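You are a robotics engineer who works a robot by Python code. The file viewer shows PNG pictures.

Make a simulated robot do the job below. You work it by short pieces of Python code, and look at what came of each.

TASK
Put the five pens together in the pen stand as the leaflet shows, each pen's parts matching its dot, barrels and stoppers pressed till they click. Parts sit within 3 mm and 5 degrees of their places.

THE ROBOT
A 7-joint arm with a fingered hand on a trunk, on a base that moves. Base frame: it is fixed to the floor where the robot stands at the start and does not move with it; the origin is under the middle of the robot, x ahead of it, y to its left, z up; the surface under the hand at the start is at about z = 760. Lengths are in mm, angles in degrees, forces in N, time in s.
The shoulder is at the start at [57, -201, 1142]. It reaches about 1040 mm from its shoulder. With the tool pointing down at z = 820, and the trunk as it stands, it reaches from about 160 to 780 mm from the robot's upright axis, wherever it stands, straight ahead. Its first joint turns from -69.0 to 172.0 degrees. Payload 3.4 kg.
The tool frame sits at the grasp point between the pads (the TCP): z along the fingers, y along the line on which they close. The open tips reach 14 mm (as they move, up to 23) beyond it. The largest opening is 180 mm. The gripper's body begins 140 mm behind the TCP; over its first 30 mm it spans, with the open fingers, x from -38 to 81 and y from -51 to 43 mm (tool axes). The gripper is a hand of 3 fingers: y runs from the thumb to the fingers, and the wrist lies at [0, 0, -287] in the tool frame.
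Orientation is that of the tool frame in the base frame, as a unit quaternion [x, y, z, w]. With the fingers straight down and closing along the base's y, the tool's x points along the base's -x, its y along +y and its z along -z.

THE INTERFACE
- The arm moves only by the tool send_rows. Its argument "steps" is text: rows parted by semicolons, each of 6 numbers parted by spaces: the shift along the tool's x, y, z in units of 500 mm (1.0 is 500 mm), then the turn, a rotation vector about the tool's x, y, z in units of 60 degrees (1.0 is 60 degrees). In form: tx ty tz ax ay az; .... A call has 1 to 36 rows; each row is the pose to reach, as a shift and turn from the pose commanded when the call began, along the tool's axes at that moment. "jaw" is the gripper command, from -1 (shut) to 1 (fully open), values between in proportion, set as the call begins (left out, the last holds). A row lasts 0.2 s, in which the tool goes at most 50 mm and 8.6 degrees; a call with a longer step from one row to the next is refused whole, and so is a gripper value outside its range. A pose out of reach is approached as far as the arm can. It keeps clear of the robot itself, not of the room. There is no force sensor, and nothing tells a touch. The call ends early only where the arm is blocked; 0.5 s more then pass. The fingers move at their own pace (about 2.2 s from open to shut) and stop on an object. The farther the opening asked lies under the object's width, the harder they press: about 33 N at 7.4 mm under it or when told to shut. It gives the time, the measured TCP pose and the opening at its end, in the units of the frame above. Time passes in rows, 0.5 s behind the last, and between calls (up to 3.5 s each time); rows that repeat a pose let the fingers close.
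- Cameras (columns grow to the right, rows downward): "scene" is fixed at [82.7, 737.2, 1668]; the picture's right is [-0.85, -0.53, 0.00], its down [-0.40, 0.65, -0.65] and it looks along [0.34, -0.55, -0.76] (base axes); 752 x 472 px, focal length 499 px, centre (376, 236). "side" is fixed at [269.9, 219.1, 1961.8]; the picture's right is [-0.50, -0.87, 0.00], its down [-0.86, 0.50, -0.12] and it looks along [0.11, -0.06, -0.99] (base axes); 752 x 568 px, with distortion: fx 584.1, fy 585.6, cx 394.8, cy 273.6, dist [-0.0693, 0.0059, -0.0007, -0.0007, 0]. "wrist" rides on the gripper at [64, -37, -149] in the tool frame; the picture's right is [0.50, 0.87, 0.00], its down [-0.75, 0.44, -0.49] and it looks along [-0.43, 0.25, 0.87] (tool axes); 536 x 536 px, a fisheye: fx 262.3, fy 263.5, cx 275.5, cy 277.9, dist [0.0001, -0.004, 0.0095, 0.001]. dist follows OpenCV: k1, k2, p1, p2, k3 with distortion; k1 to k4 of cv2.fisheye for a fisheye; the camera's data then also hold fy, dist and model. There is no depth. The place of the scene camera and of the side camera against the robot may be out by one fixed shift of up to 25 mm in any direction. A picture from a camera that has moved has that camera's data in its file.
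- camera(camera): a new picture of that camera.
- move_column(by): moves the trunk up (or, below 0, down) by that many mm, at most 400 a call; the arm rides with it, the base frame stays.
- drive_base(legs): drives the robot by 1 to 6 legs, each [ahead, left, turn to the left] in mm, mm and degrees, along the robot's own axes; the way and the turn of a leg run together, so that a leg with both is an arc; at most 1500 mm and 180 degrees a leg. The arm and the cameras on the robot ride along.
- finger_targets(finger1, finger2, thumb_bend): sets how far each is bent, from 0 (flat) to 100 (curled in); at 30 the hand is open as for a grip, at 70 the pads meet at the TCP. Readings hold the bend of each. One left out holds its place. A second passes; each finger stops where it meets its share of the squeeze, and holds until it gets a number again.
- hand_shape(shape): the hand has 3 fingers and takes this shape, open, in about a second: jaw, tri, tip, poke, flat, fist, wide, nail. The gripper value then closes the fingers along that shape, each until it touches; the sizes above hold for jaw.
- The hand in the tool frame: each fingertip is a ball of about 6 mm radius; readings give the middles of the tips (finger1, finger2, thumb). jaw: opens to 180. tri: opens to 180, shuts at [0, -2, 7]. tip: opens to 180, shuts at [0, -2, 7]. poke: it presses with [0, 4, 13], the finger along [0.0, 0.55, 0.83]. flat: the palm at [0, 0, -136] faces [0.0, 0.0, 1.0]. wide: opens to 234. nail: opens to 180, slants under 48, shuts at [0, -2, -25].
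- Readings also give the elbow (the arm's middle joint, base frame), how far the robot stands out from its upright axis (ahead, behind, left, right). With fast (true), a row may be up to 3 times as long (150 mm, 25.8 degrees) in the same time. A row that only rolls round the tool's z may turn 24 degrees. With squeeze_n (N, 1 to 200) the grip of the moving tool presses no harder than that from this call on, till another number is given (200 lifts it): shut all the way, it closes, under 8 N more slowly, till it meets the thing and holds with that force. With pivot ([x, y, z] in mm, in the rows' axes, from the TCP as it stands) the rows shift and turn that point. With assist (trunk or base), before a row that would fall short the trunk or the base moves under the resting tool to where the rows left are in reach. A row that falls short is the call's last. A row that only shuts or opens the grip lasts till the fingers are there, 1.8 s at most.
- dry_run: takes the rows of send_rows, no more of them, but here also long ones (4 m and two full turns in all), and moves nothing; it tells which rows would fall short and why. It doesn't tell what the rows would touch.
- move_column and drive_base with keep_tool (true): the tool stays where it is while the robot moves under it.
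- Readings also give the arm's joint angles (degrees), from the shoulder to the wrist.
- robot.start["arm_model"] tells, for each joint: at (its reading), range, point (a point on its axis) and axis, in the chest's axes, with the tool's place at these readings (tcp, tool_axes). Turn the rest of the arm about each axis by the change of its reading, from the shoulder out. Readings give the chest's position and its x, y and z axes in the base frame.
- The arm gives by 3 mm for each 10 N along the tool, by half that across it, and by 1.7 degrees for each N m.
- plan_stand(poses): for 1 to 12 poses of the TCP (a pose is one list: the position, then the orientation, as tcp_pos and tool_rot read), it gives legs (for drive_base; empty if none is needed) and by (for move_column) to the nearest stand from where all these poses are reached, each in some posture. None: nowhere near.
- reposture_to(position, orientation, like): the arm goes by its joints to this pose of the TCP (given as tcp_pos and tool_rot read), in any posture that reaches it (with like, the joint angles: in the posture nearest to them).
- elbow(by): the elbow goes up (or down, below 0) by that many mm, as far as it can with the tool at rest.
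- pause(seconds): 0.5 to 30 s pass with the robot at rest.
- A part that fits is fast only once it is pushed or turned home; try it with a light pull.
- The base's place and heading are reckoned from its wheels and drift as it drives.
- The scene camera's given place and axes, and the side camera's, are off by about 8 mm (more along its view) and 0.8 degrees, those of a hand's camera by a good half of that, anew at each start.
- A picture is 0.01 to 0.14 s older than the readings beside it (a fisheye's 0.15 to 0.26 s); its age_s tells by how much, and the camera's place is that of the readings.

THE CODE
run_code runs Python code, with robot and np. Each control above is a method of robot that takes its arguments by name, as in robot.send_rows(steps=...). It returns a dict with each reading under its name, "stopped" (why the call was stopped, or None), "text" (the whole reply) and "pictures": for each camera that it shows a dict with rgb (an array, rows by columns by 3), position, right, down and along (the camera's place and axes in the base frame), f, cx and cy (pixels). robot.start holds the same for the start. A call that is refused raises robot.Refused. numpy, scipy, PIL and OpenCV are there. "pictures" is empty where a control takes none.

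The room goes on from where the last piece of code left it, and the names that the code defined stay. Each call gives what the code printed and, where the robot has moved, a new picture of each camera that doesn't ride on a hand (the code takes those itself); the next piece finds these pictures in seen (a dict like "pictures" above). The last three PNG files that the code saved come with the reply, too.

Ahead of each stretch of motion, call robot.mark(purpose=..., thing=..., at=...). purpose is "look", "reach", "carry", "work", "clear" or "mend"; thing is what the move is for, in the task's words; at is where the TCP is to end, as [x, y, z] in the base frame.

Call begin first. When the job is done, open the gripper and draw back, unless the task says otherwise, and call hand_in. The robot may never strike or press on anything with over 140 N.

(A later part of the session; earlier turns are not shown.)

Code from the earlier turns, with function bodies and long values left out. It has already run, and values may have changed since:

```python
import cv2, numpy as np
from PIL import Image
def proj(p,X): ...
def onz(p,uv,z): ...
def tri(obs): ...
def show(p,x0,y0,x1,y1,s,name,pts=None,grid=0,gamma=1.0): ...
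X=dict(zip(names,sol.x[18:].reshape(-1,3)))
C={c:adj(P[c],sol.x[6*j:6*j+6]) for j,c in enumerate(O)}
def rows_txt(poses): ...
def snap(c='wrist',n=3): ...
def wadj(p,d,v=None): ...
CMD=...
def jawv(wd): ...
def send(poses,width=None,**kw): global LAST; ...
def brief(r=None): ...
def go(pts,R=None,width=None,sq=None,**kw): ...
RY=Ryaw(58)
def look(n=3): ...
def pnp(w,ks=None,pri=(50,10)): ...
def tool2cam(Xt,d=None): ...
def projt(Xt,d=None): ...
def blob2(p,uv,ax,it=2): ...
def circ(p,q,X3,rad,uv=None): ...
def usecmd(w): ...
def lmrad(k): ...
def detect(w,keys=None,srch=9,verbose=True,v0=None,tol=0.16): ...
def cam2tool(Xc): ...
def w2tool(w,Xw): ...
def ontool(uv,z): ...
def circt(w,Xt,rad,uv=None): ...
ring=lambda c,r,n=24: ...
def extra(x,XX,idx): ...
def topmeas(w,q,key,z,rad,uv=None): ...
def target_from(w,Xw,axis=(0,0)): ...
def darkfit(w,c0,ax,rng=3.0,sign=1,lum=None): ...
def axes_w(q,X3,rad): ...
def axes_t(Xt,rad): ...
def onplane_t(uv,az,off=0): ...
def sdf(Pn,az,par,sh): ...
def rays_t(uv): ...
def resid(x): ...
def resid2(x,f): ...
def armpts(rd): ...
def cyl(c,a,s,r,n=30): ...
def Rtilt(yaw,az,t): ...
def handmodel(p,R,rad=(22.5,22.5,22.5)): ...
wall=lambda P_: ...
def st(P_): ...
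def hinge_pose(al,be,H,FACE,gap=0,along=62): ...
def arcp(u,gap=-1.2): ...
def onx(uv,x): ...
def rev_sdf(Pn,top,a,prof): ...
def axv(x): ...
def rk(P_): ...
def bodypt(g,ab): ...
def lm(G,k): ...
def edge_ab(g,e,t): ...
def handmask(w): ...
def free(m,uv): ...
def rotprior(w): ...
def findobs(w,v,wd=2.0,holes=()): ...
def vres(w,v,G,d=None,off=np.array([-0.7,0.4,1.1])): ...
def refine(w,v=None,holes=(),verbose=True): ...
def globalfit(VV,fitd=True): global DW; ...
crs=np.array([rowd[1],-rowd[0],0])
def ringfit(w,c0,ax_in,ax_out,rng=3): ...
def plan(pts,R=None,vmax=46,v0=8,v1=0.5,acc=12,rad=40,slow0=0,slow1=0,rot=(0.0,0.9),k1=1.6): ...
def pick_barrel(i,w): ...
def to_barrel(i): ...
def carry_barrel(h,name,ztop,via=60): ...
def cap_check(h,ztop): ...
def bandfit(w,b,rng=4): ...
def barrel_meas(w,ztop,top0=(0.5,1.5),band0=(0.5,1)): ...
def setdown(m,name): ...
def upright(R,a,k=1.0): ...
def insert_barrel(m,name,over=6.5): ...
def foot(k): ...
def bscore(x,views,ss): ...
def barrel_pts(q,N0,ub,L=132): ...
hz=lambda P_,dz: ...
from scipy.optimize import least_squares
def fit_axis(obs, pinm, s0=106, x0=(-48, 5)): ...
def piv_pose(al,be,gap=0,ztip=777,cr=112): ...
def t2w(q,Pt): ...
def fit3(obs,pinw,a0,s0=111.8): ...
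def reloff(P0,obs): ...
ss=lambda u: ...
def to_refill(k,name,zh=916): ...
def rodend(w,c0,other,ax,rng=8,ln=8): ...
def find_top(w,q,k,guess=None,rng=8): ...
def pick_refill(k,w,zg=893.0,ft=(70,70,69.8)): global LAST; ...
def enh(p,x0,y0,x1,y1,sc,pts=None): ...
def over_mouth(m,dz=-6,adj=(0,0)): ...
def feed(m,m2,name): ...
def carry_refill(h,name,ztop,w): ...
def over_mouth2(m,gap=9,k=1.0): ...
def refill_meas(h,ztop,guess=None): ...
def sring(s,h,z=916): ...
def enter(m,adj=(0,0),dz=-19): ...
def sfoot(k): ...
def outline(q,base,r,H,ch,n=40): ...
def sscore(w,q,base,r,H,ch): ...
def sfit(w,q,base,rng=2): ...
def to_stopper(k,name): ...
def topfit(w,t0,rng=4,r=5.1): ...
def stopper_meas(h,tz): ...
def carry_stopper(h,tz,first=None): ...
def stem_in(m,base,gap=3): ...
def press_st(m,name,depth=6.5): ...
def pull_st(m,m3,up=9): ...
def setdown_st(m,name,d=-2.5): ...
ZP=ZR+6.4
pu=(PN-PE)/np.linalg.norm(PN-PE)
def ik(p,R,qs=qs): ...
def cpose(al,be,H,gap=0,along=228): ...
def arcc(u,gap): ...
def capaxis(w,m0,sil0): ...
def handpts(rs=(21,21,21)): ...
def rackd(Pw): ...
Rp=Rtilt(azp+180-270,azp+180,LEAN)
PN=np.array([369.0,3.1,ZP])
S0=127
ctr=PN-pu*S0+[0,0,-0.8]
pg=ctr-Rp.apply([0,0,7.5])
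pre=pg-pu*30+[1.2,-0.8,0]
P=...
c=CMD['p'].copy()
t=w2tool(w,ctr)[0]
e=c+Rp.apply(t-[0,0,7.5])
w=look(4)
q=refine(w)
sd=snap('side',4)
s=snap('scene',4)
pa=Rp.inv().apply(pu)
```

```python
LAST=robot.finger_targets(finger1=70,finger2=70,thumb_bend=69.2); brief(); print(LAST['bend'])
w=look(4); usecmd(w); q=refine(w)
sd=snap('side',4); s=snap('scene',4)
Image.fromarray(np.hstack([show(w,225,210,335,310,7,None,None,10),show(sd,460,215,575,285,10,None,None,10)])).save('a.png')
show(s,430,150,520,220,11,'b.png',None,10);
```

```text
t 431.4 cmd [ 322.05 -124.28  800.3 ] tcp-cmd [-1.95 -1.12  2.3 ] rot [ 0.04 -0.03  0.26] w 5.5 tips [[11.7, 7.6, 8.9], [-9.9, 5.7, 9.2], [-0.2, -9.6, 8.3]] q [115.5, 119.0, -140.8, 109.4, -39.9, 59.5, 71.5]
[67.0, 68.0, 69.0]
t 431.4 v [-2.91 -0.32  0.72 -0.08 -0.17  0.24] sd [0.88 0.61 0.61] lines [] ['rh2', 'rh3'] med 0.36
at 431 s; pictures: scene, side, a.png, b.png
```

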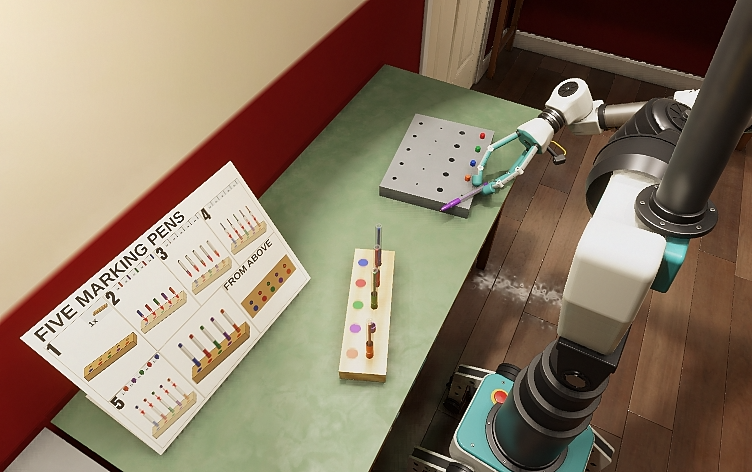

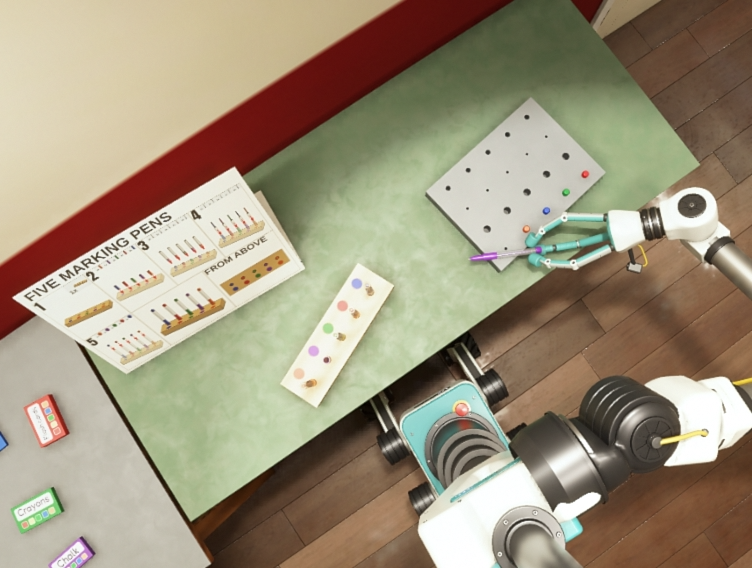

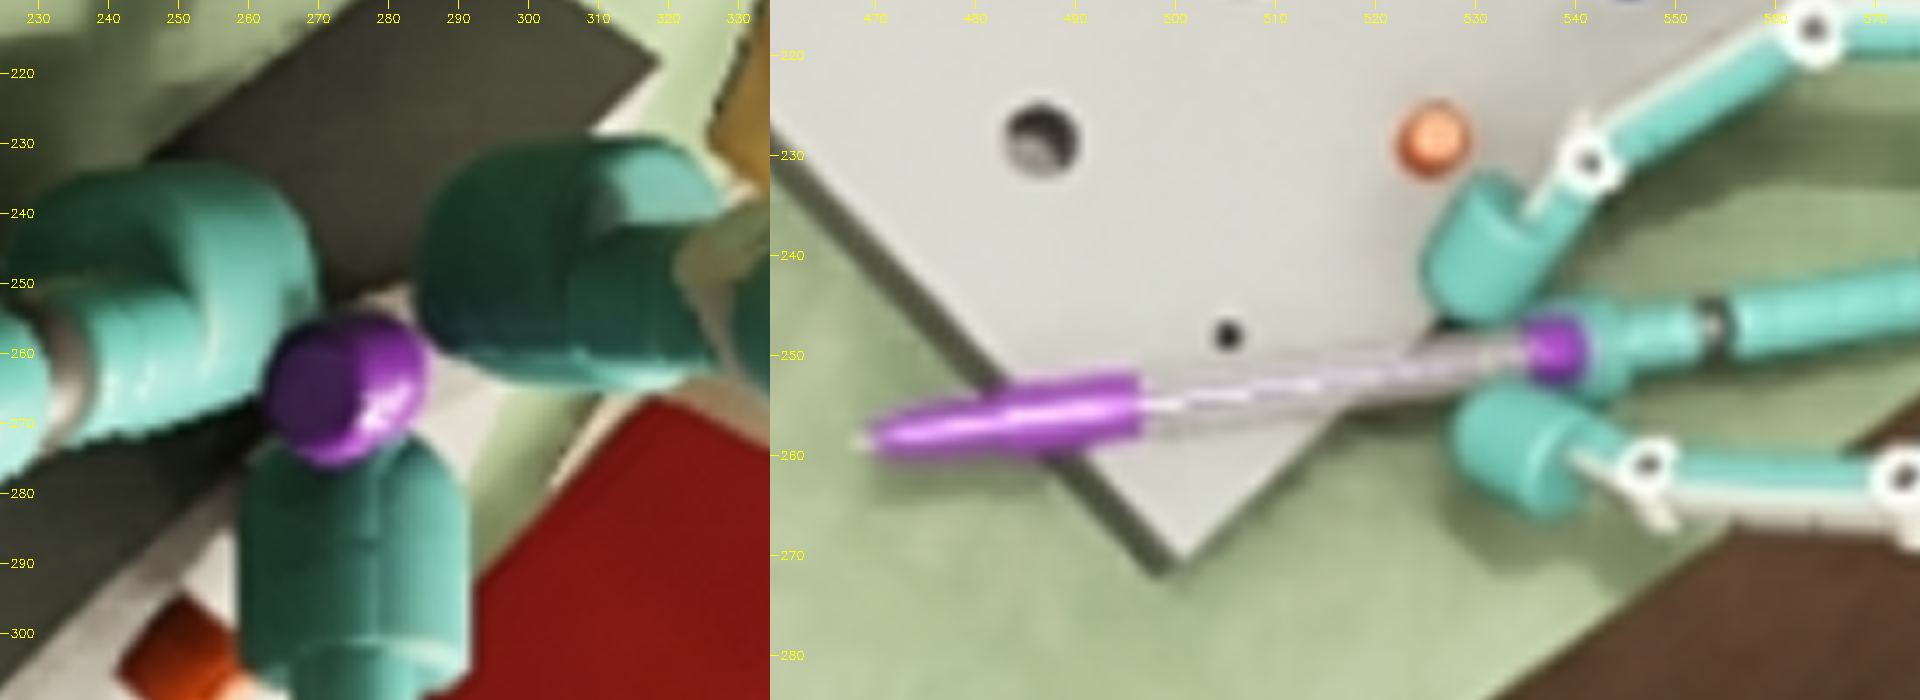

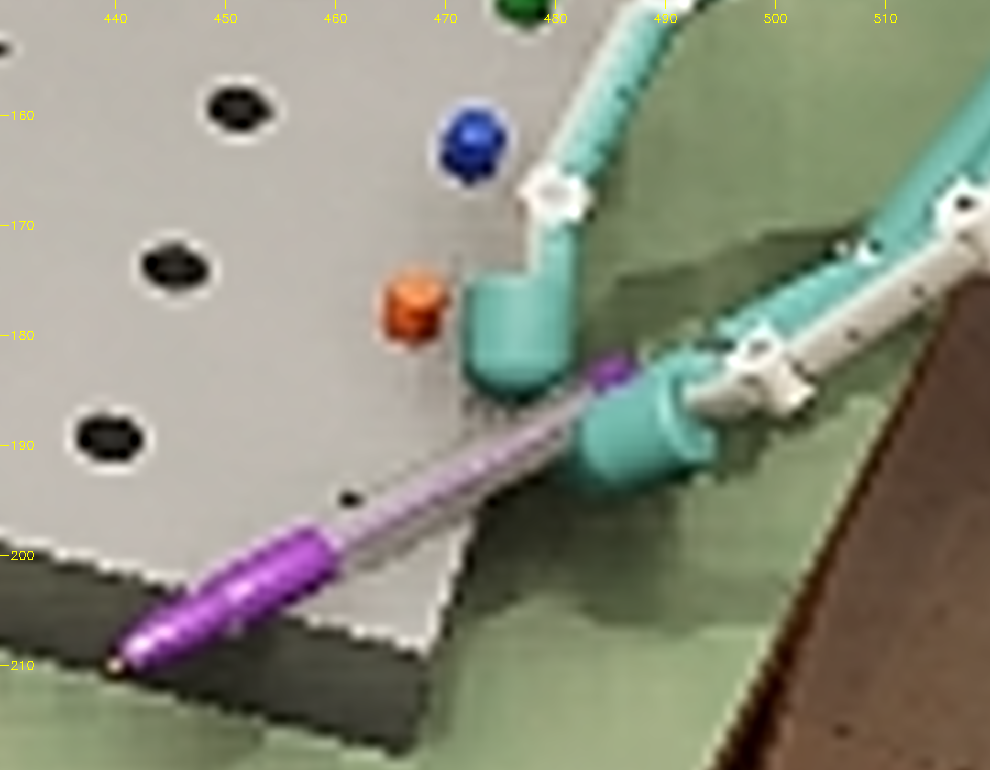

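```python
c=CMD['p'].copy()
robot.mark(purpose='mend',thing='purple barrel with its refill and stopper',at=[345,343,960])
go([c+[0,0,26]],vmax=8,acc=2.5,v0=2.5)
w=look(4); usecmd(w)
sd=snap('side',4); s=snap('scene',4)
Image.fromarray(np.hstack([show(w,225,210,335,310,7,None,None,10),show(sd,460,215,575,285,10,None,None,10)])).save('a.png')
show(s,430,145,520,215,11,'b.png',None,10);
```

```text
t 433.0 cmd [ 322.05 -124.28  826.3 ] tcp-cmd [-0.65 -0.02  1.9 ] rot [ 0.04 -0.03  0.26] w 4.0 tips [[11.7, 7.6, 8.9], [-9.9, 5.7, 9.2], [-0.8, -8.4, 8.0]] q [113.4, 120.0, -135.2, 111.8, -40.5, 61.0, 75.3]
at 433 s; pictures: scene, side, a.png, b.png
```

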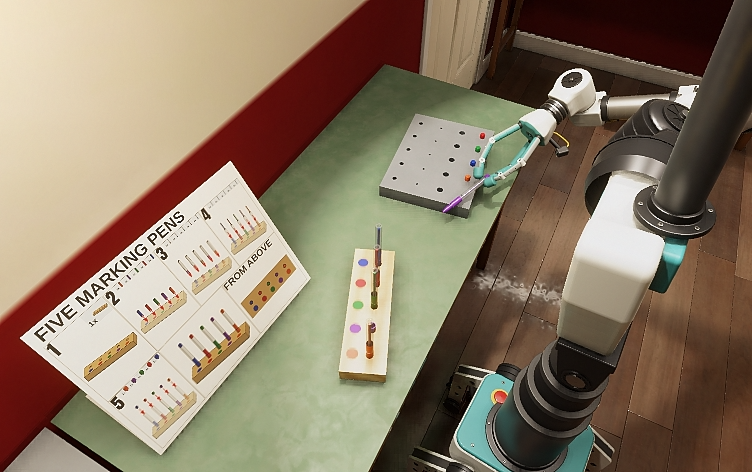

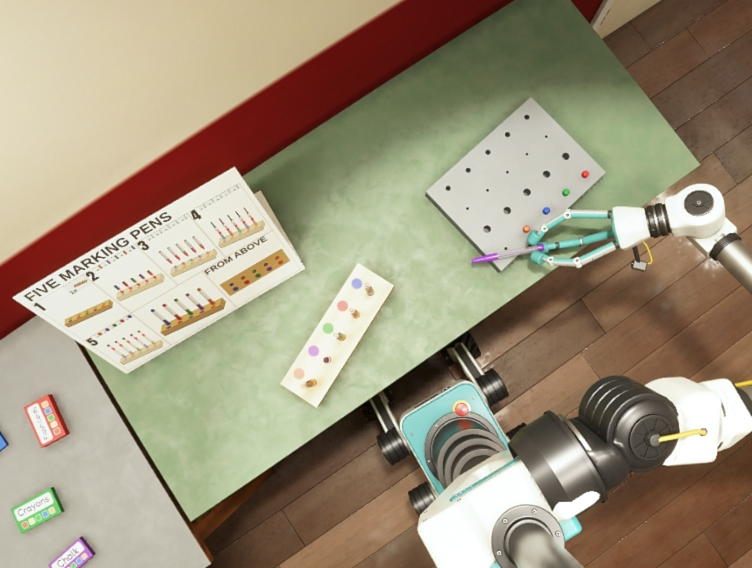

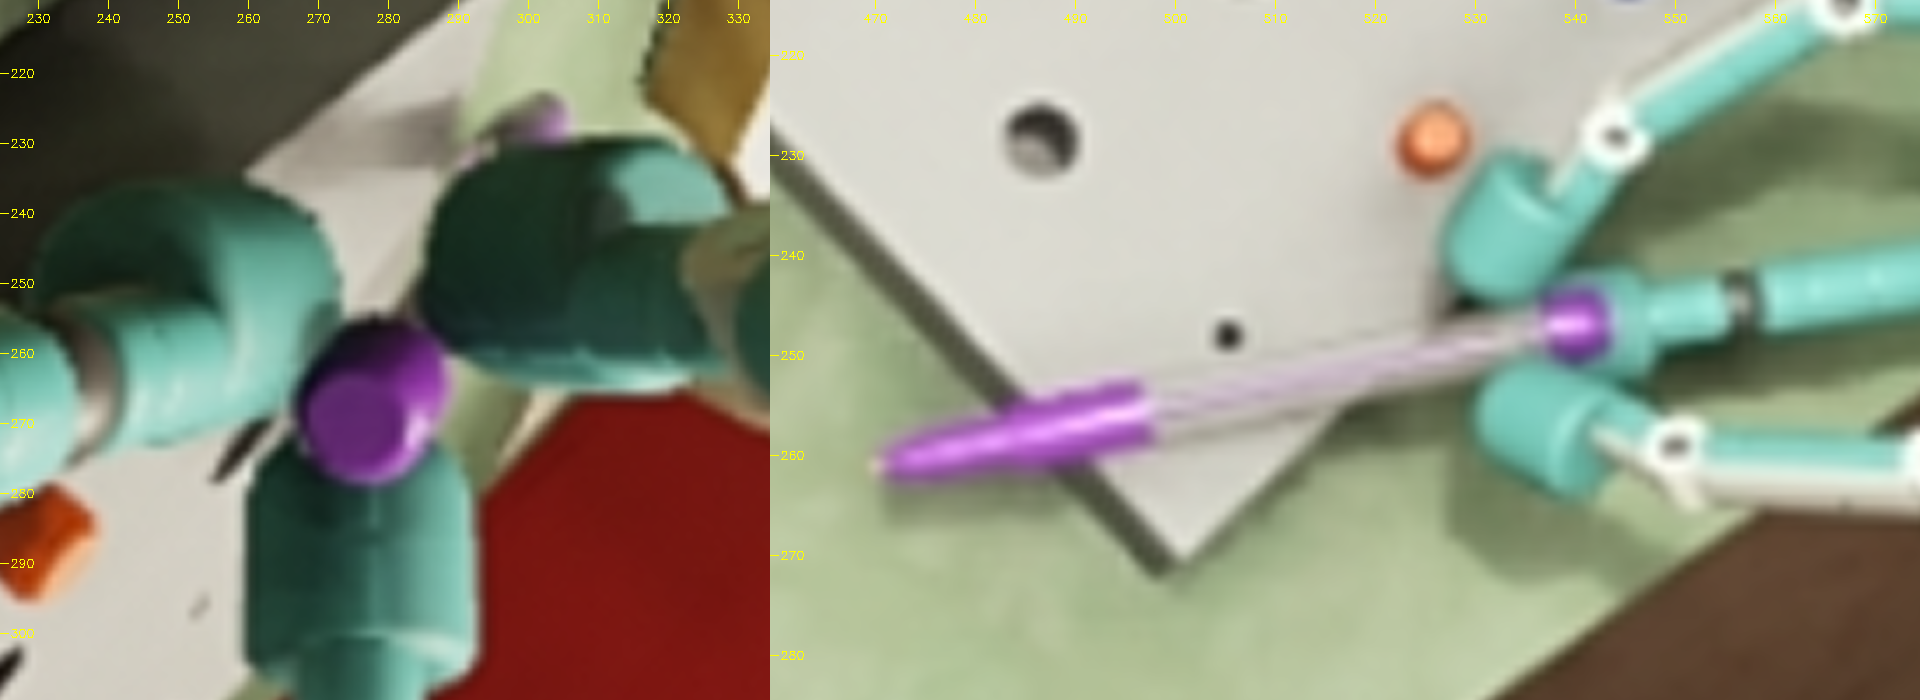

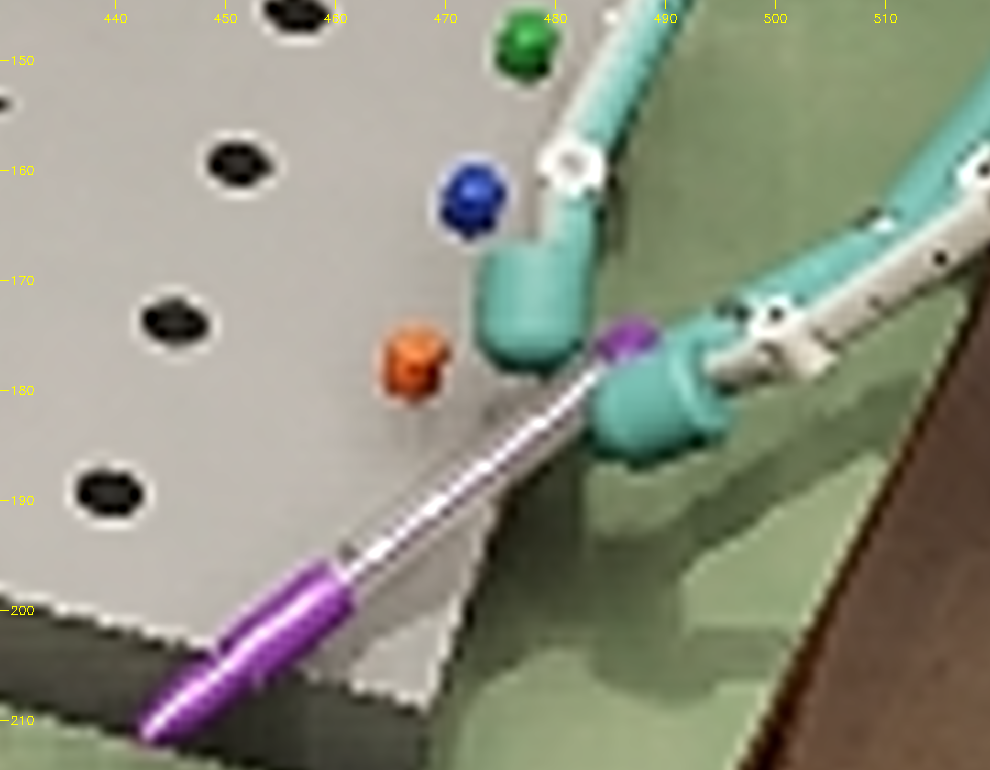

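```python
c=CMD['p'].copy()
go([c+pu*8+[0,0,42]],vmax=9,acc=3,v0=3)
w=look(4); usecmd(w)
sd=snap('side',4); s=snap('scene',4)
Image.fromarray(np.hstack([show(w,225,190,335,300,7,None,None,10),show(sd,460,210,575,287,10,None,None,10)])).save('a.png')
show(s,430,135,520,215,11,'b.png',None,10);
```

```text
t 435.0 cmd [ 324.95 -116.83  868.3 ] tcp-cmd [-1.15 -1.77  1.8 ] rot [ 0.04 -0.03  0.26] w 4.0 tips [[11.7, 7.6, 8.9], [-9.9, 5.7, 9.2], [-0.8, -8.4, 8.0]] q [111.5, 120.9, -127.8, 115.5, -41.0, 62.5, 81.5]
at 435 s; pictures: scene, side, a.png, b.png
```

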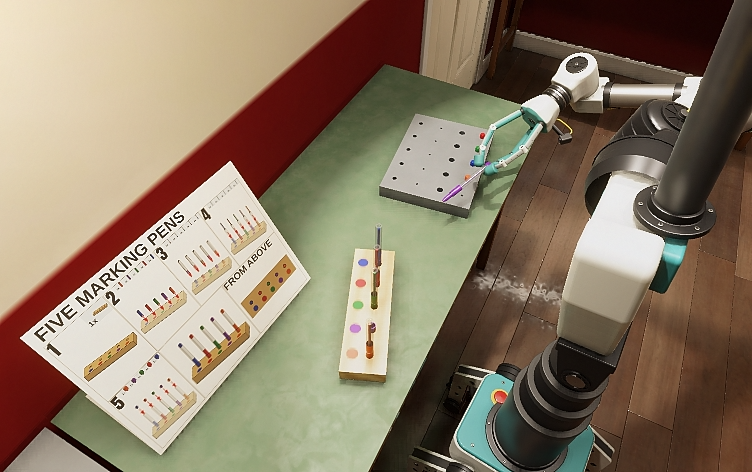

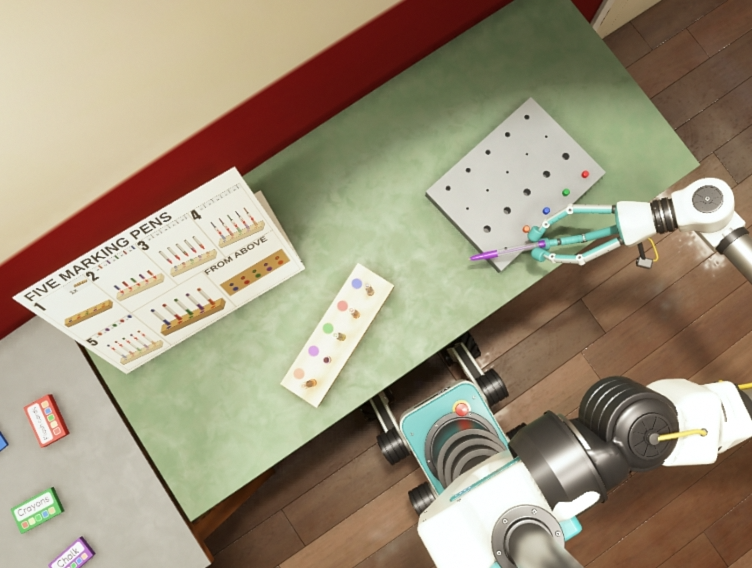

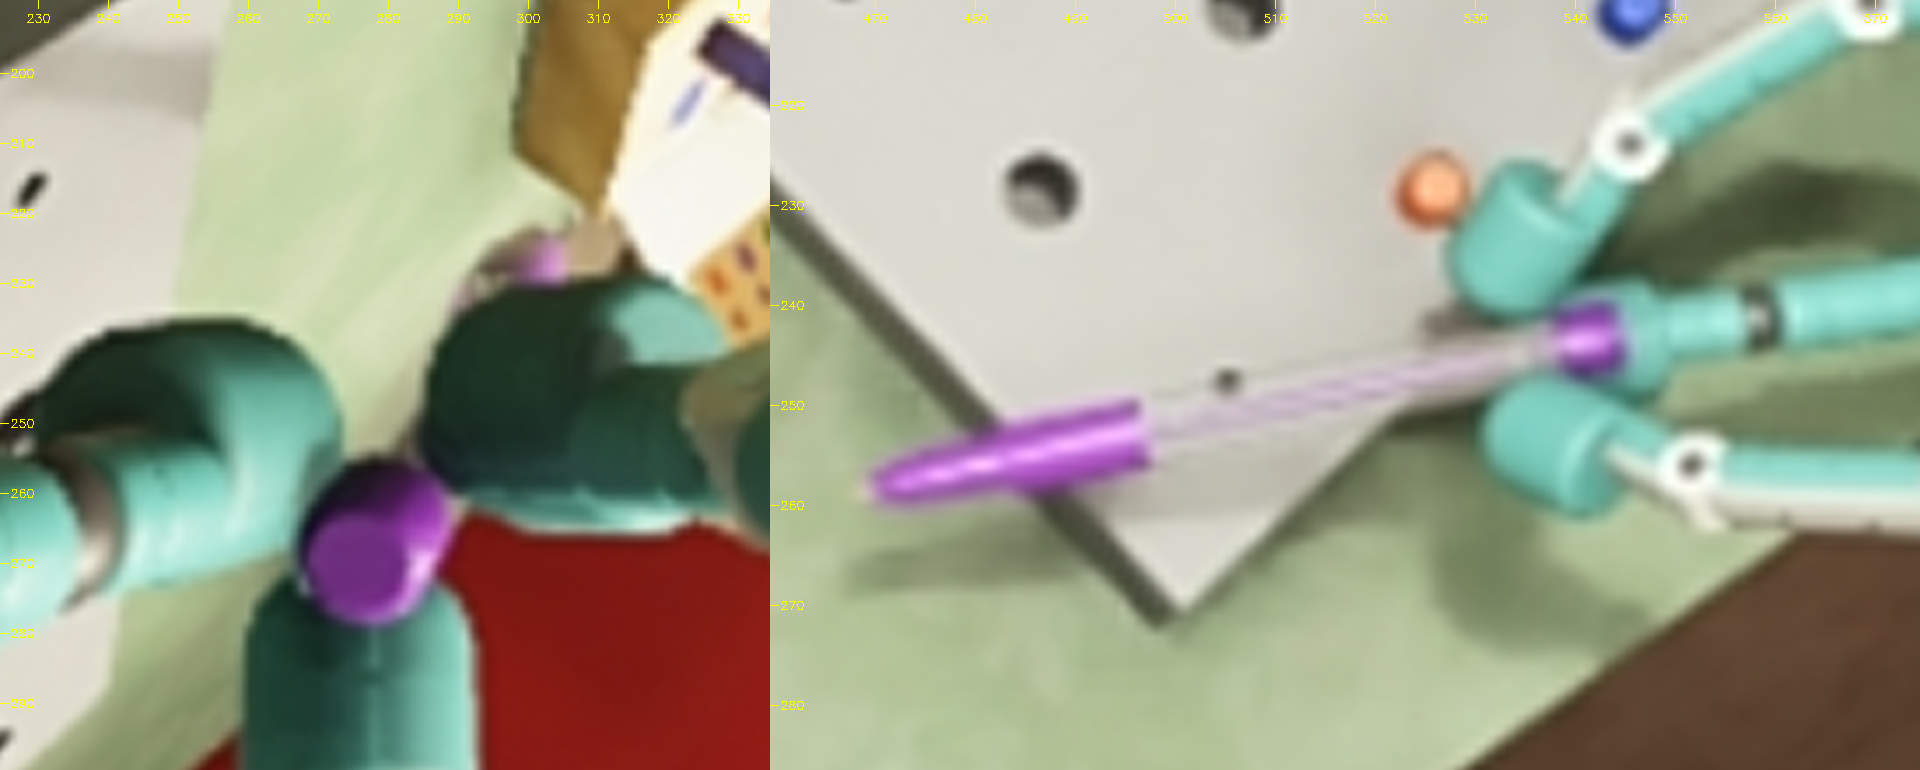

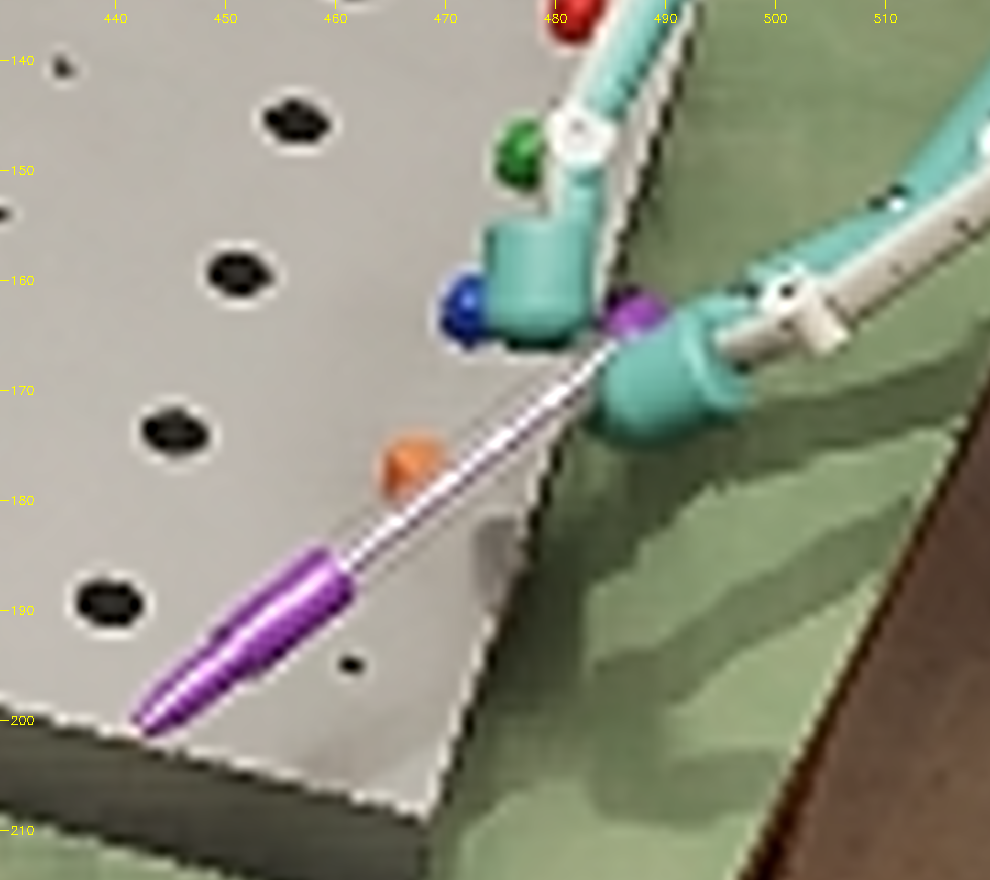

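```python
w['v']=np.r_[-1.2,0.0,0.5,rotprior(w)]; q=wadj(w,DW,w['v'])
n_=tri([(C['side'],(469.6,258.5)),(C['scene'],(442.6,200.8))]); b_=tri([(C['side'],(496.8,252.9)),(C['scene'],(459.8,187.3))]); t_=tri([(C['side'],(544.0,243.3)),(C['scene'],(487.7,163.0)),(q,(275.3,270.5))])
for nm,r_ in (('nose',n_),('band',b_),('top',t_)): print(nm,r_[0],r_[1],w2tool(w,r_[0]),projt(w2tool(w,r_[0])))
a_t=w2tool(w,n_[0])[0]-w2tool(w,t_[0])[0]; print(np.linalg.norm(a_t),a_t/np.linalg.norm(a_t),np.linalg.norm(b_[0]-n_[0]),np.linalg.norm(b_[0]-t_[0]))
show(w,260,205,320,290,12,'a.png',projt(np.array([w2tool(w,r_[0])[0] for r_ in (n_,b_,t_)])),10);
```

```text
nose [368.84   8.9  837.68] [array([0.1, 0.1]), array([-0.1, -0. ])] [[  3.14  35.04 132.46]] [[302.86 224.64]]
band [351.56 -39.08 848.91] [array([-0., -0.]), array([0., 0.])] [[ 1.94 21.   82.18]] [[294.94 234.95]]
top [ 323.12 -119.88  872.37] [array([-0.3, -0.9]), array([0.6, 0.6]), array([0.9, 0.6])] [[-0.72  1.47 -4.42]] [[276.15 271.1 ]]
140.98731759410217 [0.03 0.24 0.97] 52.21818045497821 88.81155750698063
at 435 s; pictures: a.png
```

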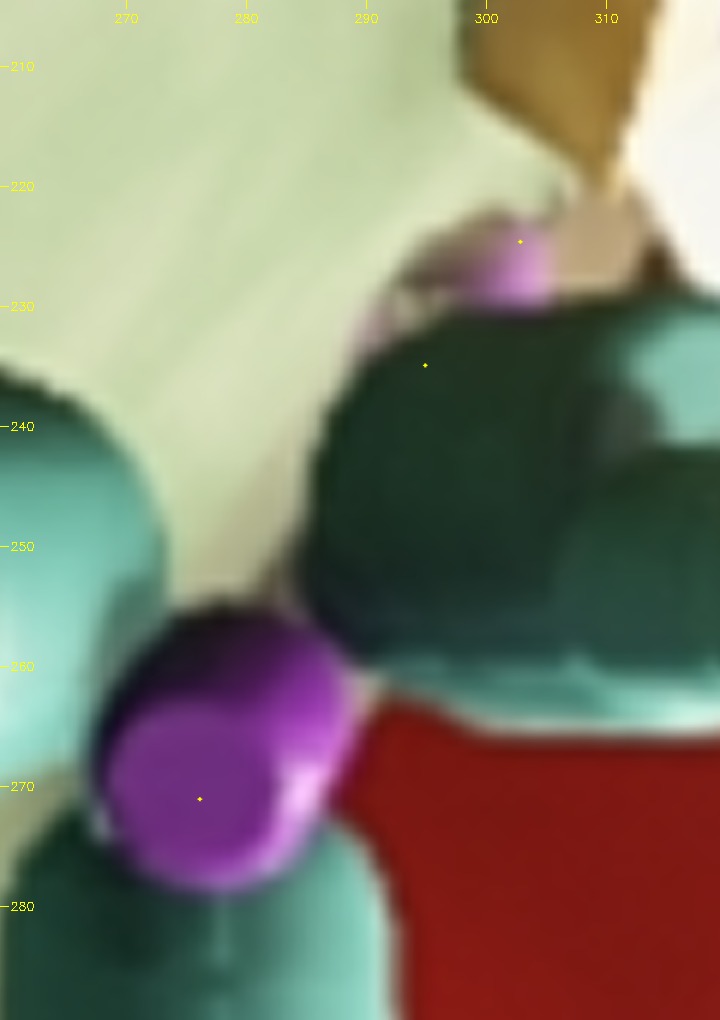

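```python
ptop=np.array([-0.5,1.3,-4.5]); pax=np.array([0.027,0.238,0.971]); pax/=np.linalg.norm(pax); pnose=ptop+pax*143.1
Rn=upright(RY,pax); capw=X['h3']+[0,0,20]
ph=capw+[0,0,14]-Rn.apply(pnose)+[1.1,-0.8,-0.8]; c=CMD['p'].copy(); print(ph)
v1=ph-crs*52+[0,0,14]
P=plan([[c[0]+8,c[1]+40,965],[305,170,985],v1,ph+[0,0,12],ph],R=Rn,rad=[45,60,35,8],vmax=30,acc=5,v0=4,rot=(0.03,0.62))
for p_,R_ in P:
    nz=p_+R_.apply(pnose); seg=[p_+R_.apply(ptop+pax*s_) for s_ in np.linspace(0,143,15)]
    dm=min(np.linalg.norm((sg-X[f'h{i}'])[:2]) if sg[2]<925 else 999 for sg in seg for i in (0,1,2,4))
    print(np.round(nz).astype(int).tolist(),round(dm),end='; ')
r=robot.dry_run(steps=rows_txt(P[:35]+[(ph-[0,0,48],Rn)])); print(len(P),r['text'][:200]); assert 'every row is in reach' in r['text']
```

```text
[344.89 340.31 967.18]
[371, 12, 840] 198; [371, 15, 845] 195; [369, 18, 850] 192; [365, 22, 856] 189; [361, 27, 862] 186; [356, 31, 869] 183; [351, 37, 876] 180; [344, 46, 881] 173; [336, 58, 880] 166; [329, 70, 874] 159; [321, 81, 866] 155; [316, 90, 859] 151; [311, 99, 853] 148; [308, 107, 848] 144; [306, 116, 845] 140; [305, 125, 844] 135; [304, 136, 843] 130; [304, 148, 844] 124; [304, 163, 844] 118; [303, 179, 845] 112; [302, 199, 845] 102; [301, 220, 845] 94; [300, 241, 844] 86; [299, 262, 844] 75; [299, 282, 843] 69; [300, 302, 842] 66; [307, 318, 842] 63; [318, 328, 841] 58; [329, 334, 841] 53; [338, 339, 840] 51; [343, 342, 836] 51; [343, 342, 831] 51; [343, 342, 829] 51; [343, 342, 828] 51; 34 every row is in reach
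fingertips at the last pose, as now bent (base frame): [[332.0, 332.0, 910.0], [344.0, 350.0, 911.0], [350.0, 334.0, 915.0]]
at 435 s; pictures: scene, side
```

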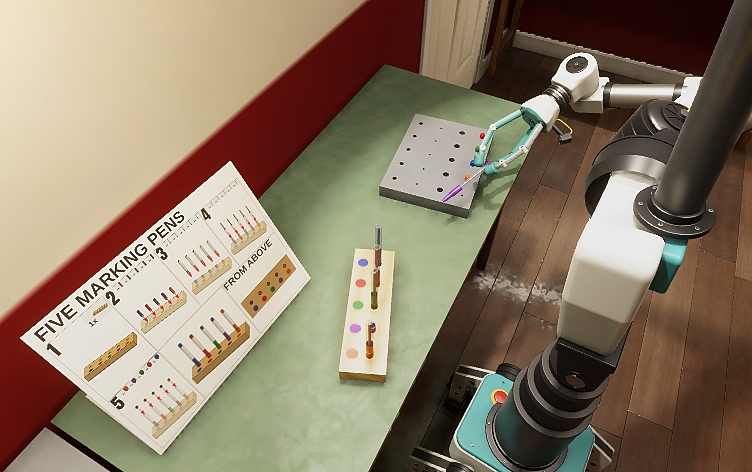

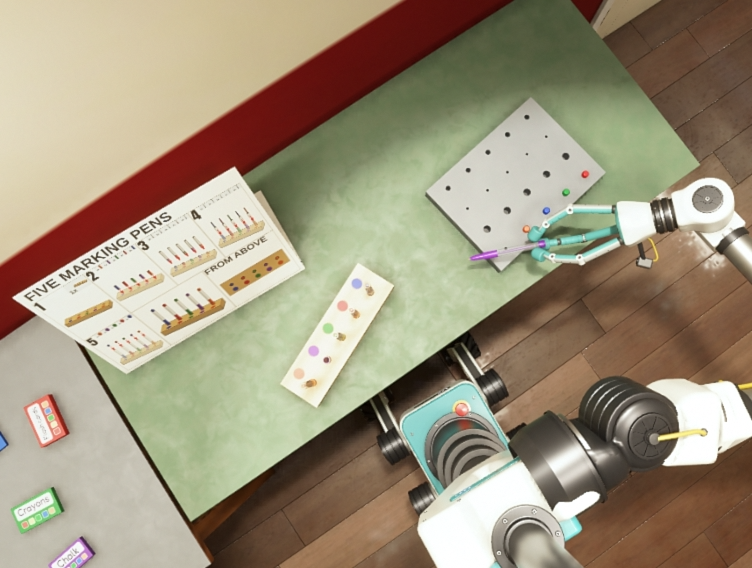

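```python
robot.mark(purpose='carry',thing='purple barrel with its refill and stopper',at=(ph-[0,0,44]).tolist())
send(P); brief()
w=look(6); usecmd(w); q=refine(w)
print('cap in tool',w2tool(w,capw),'nose',pnose,'nose-cap',CMD['R'].apply(pnose-w2tool(w,capw)[0]))
s=snap('scene',6); sd=snap('side',4)
Image.fromarray(np.hstack([show(w,260,200,325,290,11,None,np.vstack([proj(q,ring(capw,5.3,13)),projt(pnose)]),10),show(s,350,260,400,350,11,None,None,10)])).save('a.png')
```

```text
t 442.0 cmd [344.89 340.31 967.18] tcp-cmd [-2.39 -1.01  3.02] rot [ 0.05 -0.08  0.25] w 3.7 tips [[11.7, 7.6, 8.9], [-8.9, 3.9, 8.9], [0.3, -6.7, 7.1]] q [125.2, -1.1, -94.8, 104.8, -74.9, 87.2, 135.3]
t 442.0 v [-0.89  1.29  0.84 -0.22 -0.01  0.12] sd [0.85 0.75 0.39] lines [('s', 0, 13), ('s', 1, 9), ('s', 2, 29), ('s', 3, 24)] ['d1', 'd2'] med 0.23
cap in tool [[  3.29  39.08 147.75]] nose [  3.36  35.35 134.44] nose-cap [ 0.15 -0.62 13.81]
at 442 s; pictures: scene, side, a.png
```

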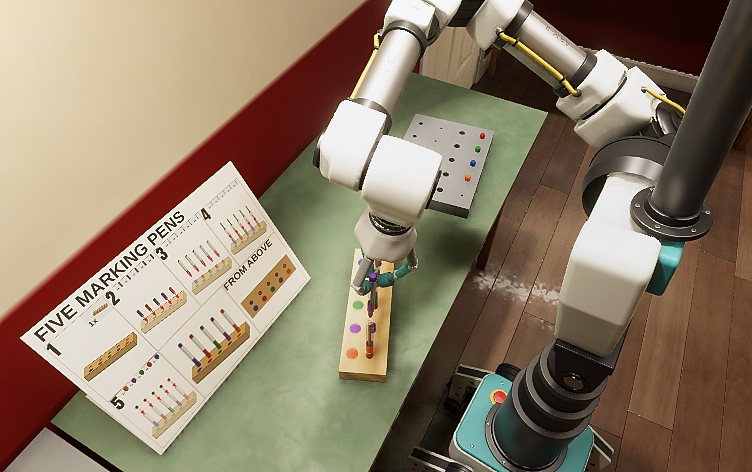

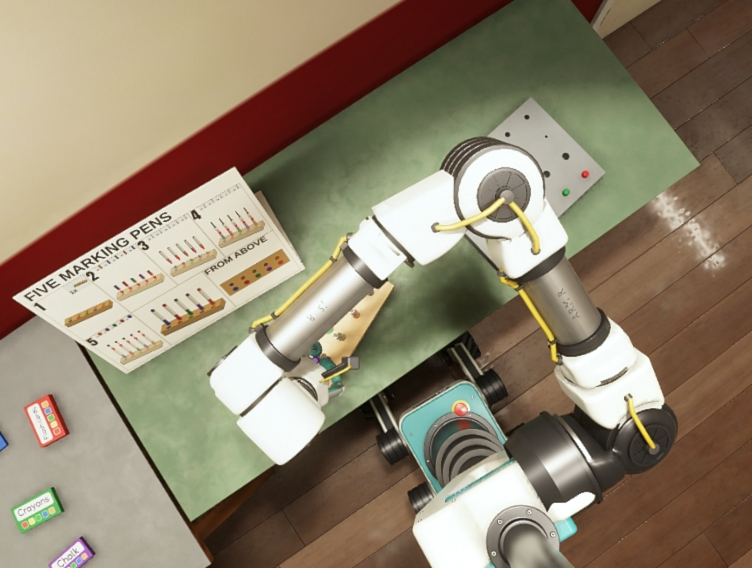

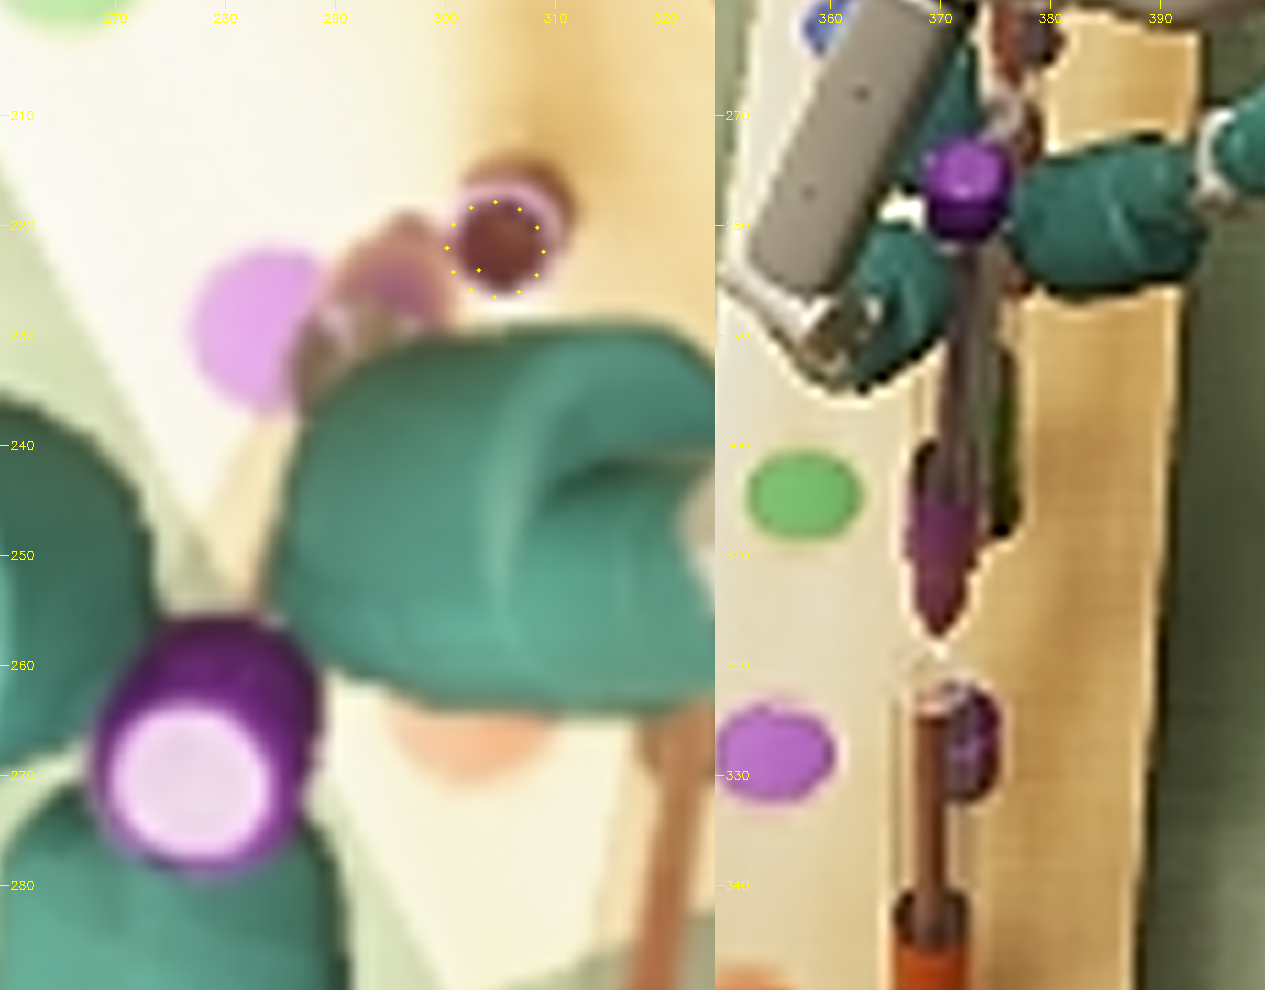

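```python
d=darkfit(w,proj(q,capw)[0],axes_w(q,capw,5.3),3); capm=onz(q,d[0],capw[2])[0]; print('cap',d,capm-capw,'scene cap',proj(C['scene'],capw))
def penfit(w,q,obs_w,obs_s,a0,top0):
    # params: top xyz (tool), axis slopes
    def mk(x): a=np.array([x[3],x[4],1.]); return x[:3],a/np.linalg.norm(a)
    def res(x):
        t,a=mk(x); r=[(x[2]-top0[2])/1.0]
        for s_,uv,sg in obs_w: r+=list((projt(t+a*s_)[0]-uv)/sg)
        for s_,uv,sg in obs_s: r+=list((proj(C['scene'],t2w(q,t+a*s_))[0]-uv)/sg)
        return np.array(r)
    s_=least_squares(res,np.r_[top0,a0[:2]/a0[2]]); t,a=mk(s_.x); print('top',t,'axis',a,np.degrees(np.arccos(a[2])).round(1),np.round(s_.fun,1)); return t,a
ct,tp_,sc=topfit(w,ptop); print(ct,tp_)
ptop2,pax2=penfit(w,q,[(0,ct,0.4),(143.1,(296.7,221.0),0.6)],[(0,(372.4,275.3),0.5),(143.1,(369.7,316.0),0.5)],pax,ptop)
pn2=ptop2+pax2*143.1; print(pn2,'nose-cap',t2w(q,pn2)-capm)
sil=[]
for s_,r_ in ((88.6,6.4),(116,6.4),(116,5.2),(130,4.8),(143,2.2)):
    sil.append(projt(np.array([ptop2+pax2*s_+r_*np.array([np.cos(a),np.sin(a),-pax2[1]*np.sin(a)]) for a in np.linspace(0,6.28,16)])))
Image.fromarray(np.hstack([show(w,280,208,315,243,24,None,None,5),show(w,280,208,315,243,24,None,np.vstack(sil),5)])).save('a.png')
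```

```text
cap (array([305.14, 221.82]), np.float64(0.9497819290478213), np.float64(1.7057398573162559)) [-0.74 -0.52  0.  ] scene cap [[371.64 324.22]]
[277.15 270.52] [-0.01  1.79 -4.5 ]
top [ 0.56  1.16 -5.93] axis [0.02 0.18 0.98] 10.4 [-1.4 -1.  -0.1 -0.3 -0.4  2.2  2.3 -0.   0.8]
[  2.89  26.9  134.82] nose-cap [ 8.18 -4.04 15.48]
at 442 s; pictures: a.png
```

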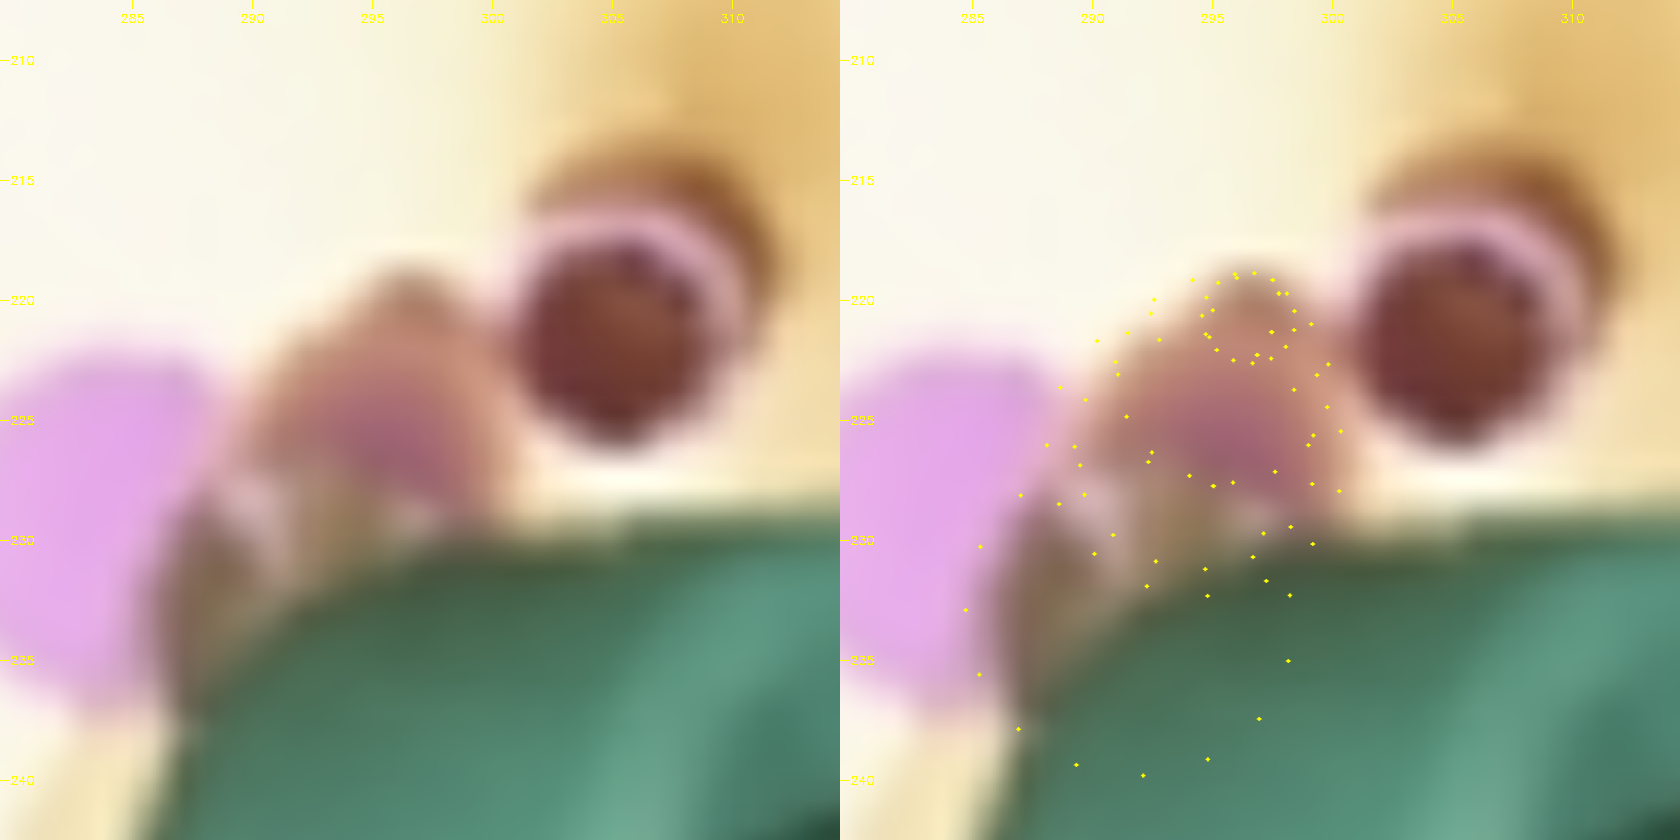

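```python
ptop=np.array([0.3,1.5,-5.3]); pnose=ontool([[297.2,221.6]],135.3)[0]; pax=(pnose-ptop)/np.linalg.norm(pnose-ptop); print(pnose,pax)
Rc=CMD['R']; c=CMD['p'].copy(); capc=c+Rc.apply(w2tool(w,capm)[0])
Rn=upright(Rc,pax); pn=capc+[0,0,6]-Rn.apply(pnose); print(pn-c)
go([pn],R=Rn,vmax=3,acc=2,v0=2,rot=(0,0.8))
w=look(6); usecmd(w); q=refine(w); s=snap('scene',6)
def pen_overlay(w,q,s,name='a.png'):
    sil=[]
    for s_,r_ in ((88.6,6.4),(116,6.4),(143,2.2)):
        sil.append(projt(np.array([ptop+pax*s_+r_*np.array([np.cos(a),np.sin(a),-pax[1]*np.sin(a)]) for a in np.linspace(0,6.28,16)])))
    Image.fromarray(np.hstack([show(w,275,208,315,283,12,None,None,5),show(w,275,208,315,283,12,None,np.vstack(sil+[proj(q,capw),projt(ptop)]),5),show(s,357,280,387,340,15,None,None,10)])).save(name)
pen_overlay(w,q,s); print('nose-cap',t2w(q,pnose)-capm)
```

```text
[  2.29  28.21 135.3 ] [0.01 0.19 0.98]
[-0.39  0.67 -8.63]
t 443.1 cmd [344.5  340.99 958.55] tcp-cmd [-2.3   0.51  2.85] rot [0.16 0.06 0.24] w 3.7 tips [[11.7, 7.6, 8.9], [-8.9, 3.9, 8.9], [0.3, -6.7, 7.1]] q [123.0, 0.2, -95.1, 104.4, -74.4, 86.2, 133.7]
t 443.1 v [-0.01 -0.2   1.17 -0.15 -0.04  0.17] sd [0.72 1.   0.36] lines [('s', 0, 13), ('s', 1, 6), ('s', 2, 27), ('s', 3, 23)] ['d0', 'd1', 'd2'] med 0.22
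nose-cap [ 0.93 -1.09  6.41]
at 443 s; pictures: scene, side, a.png
```

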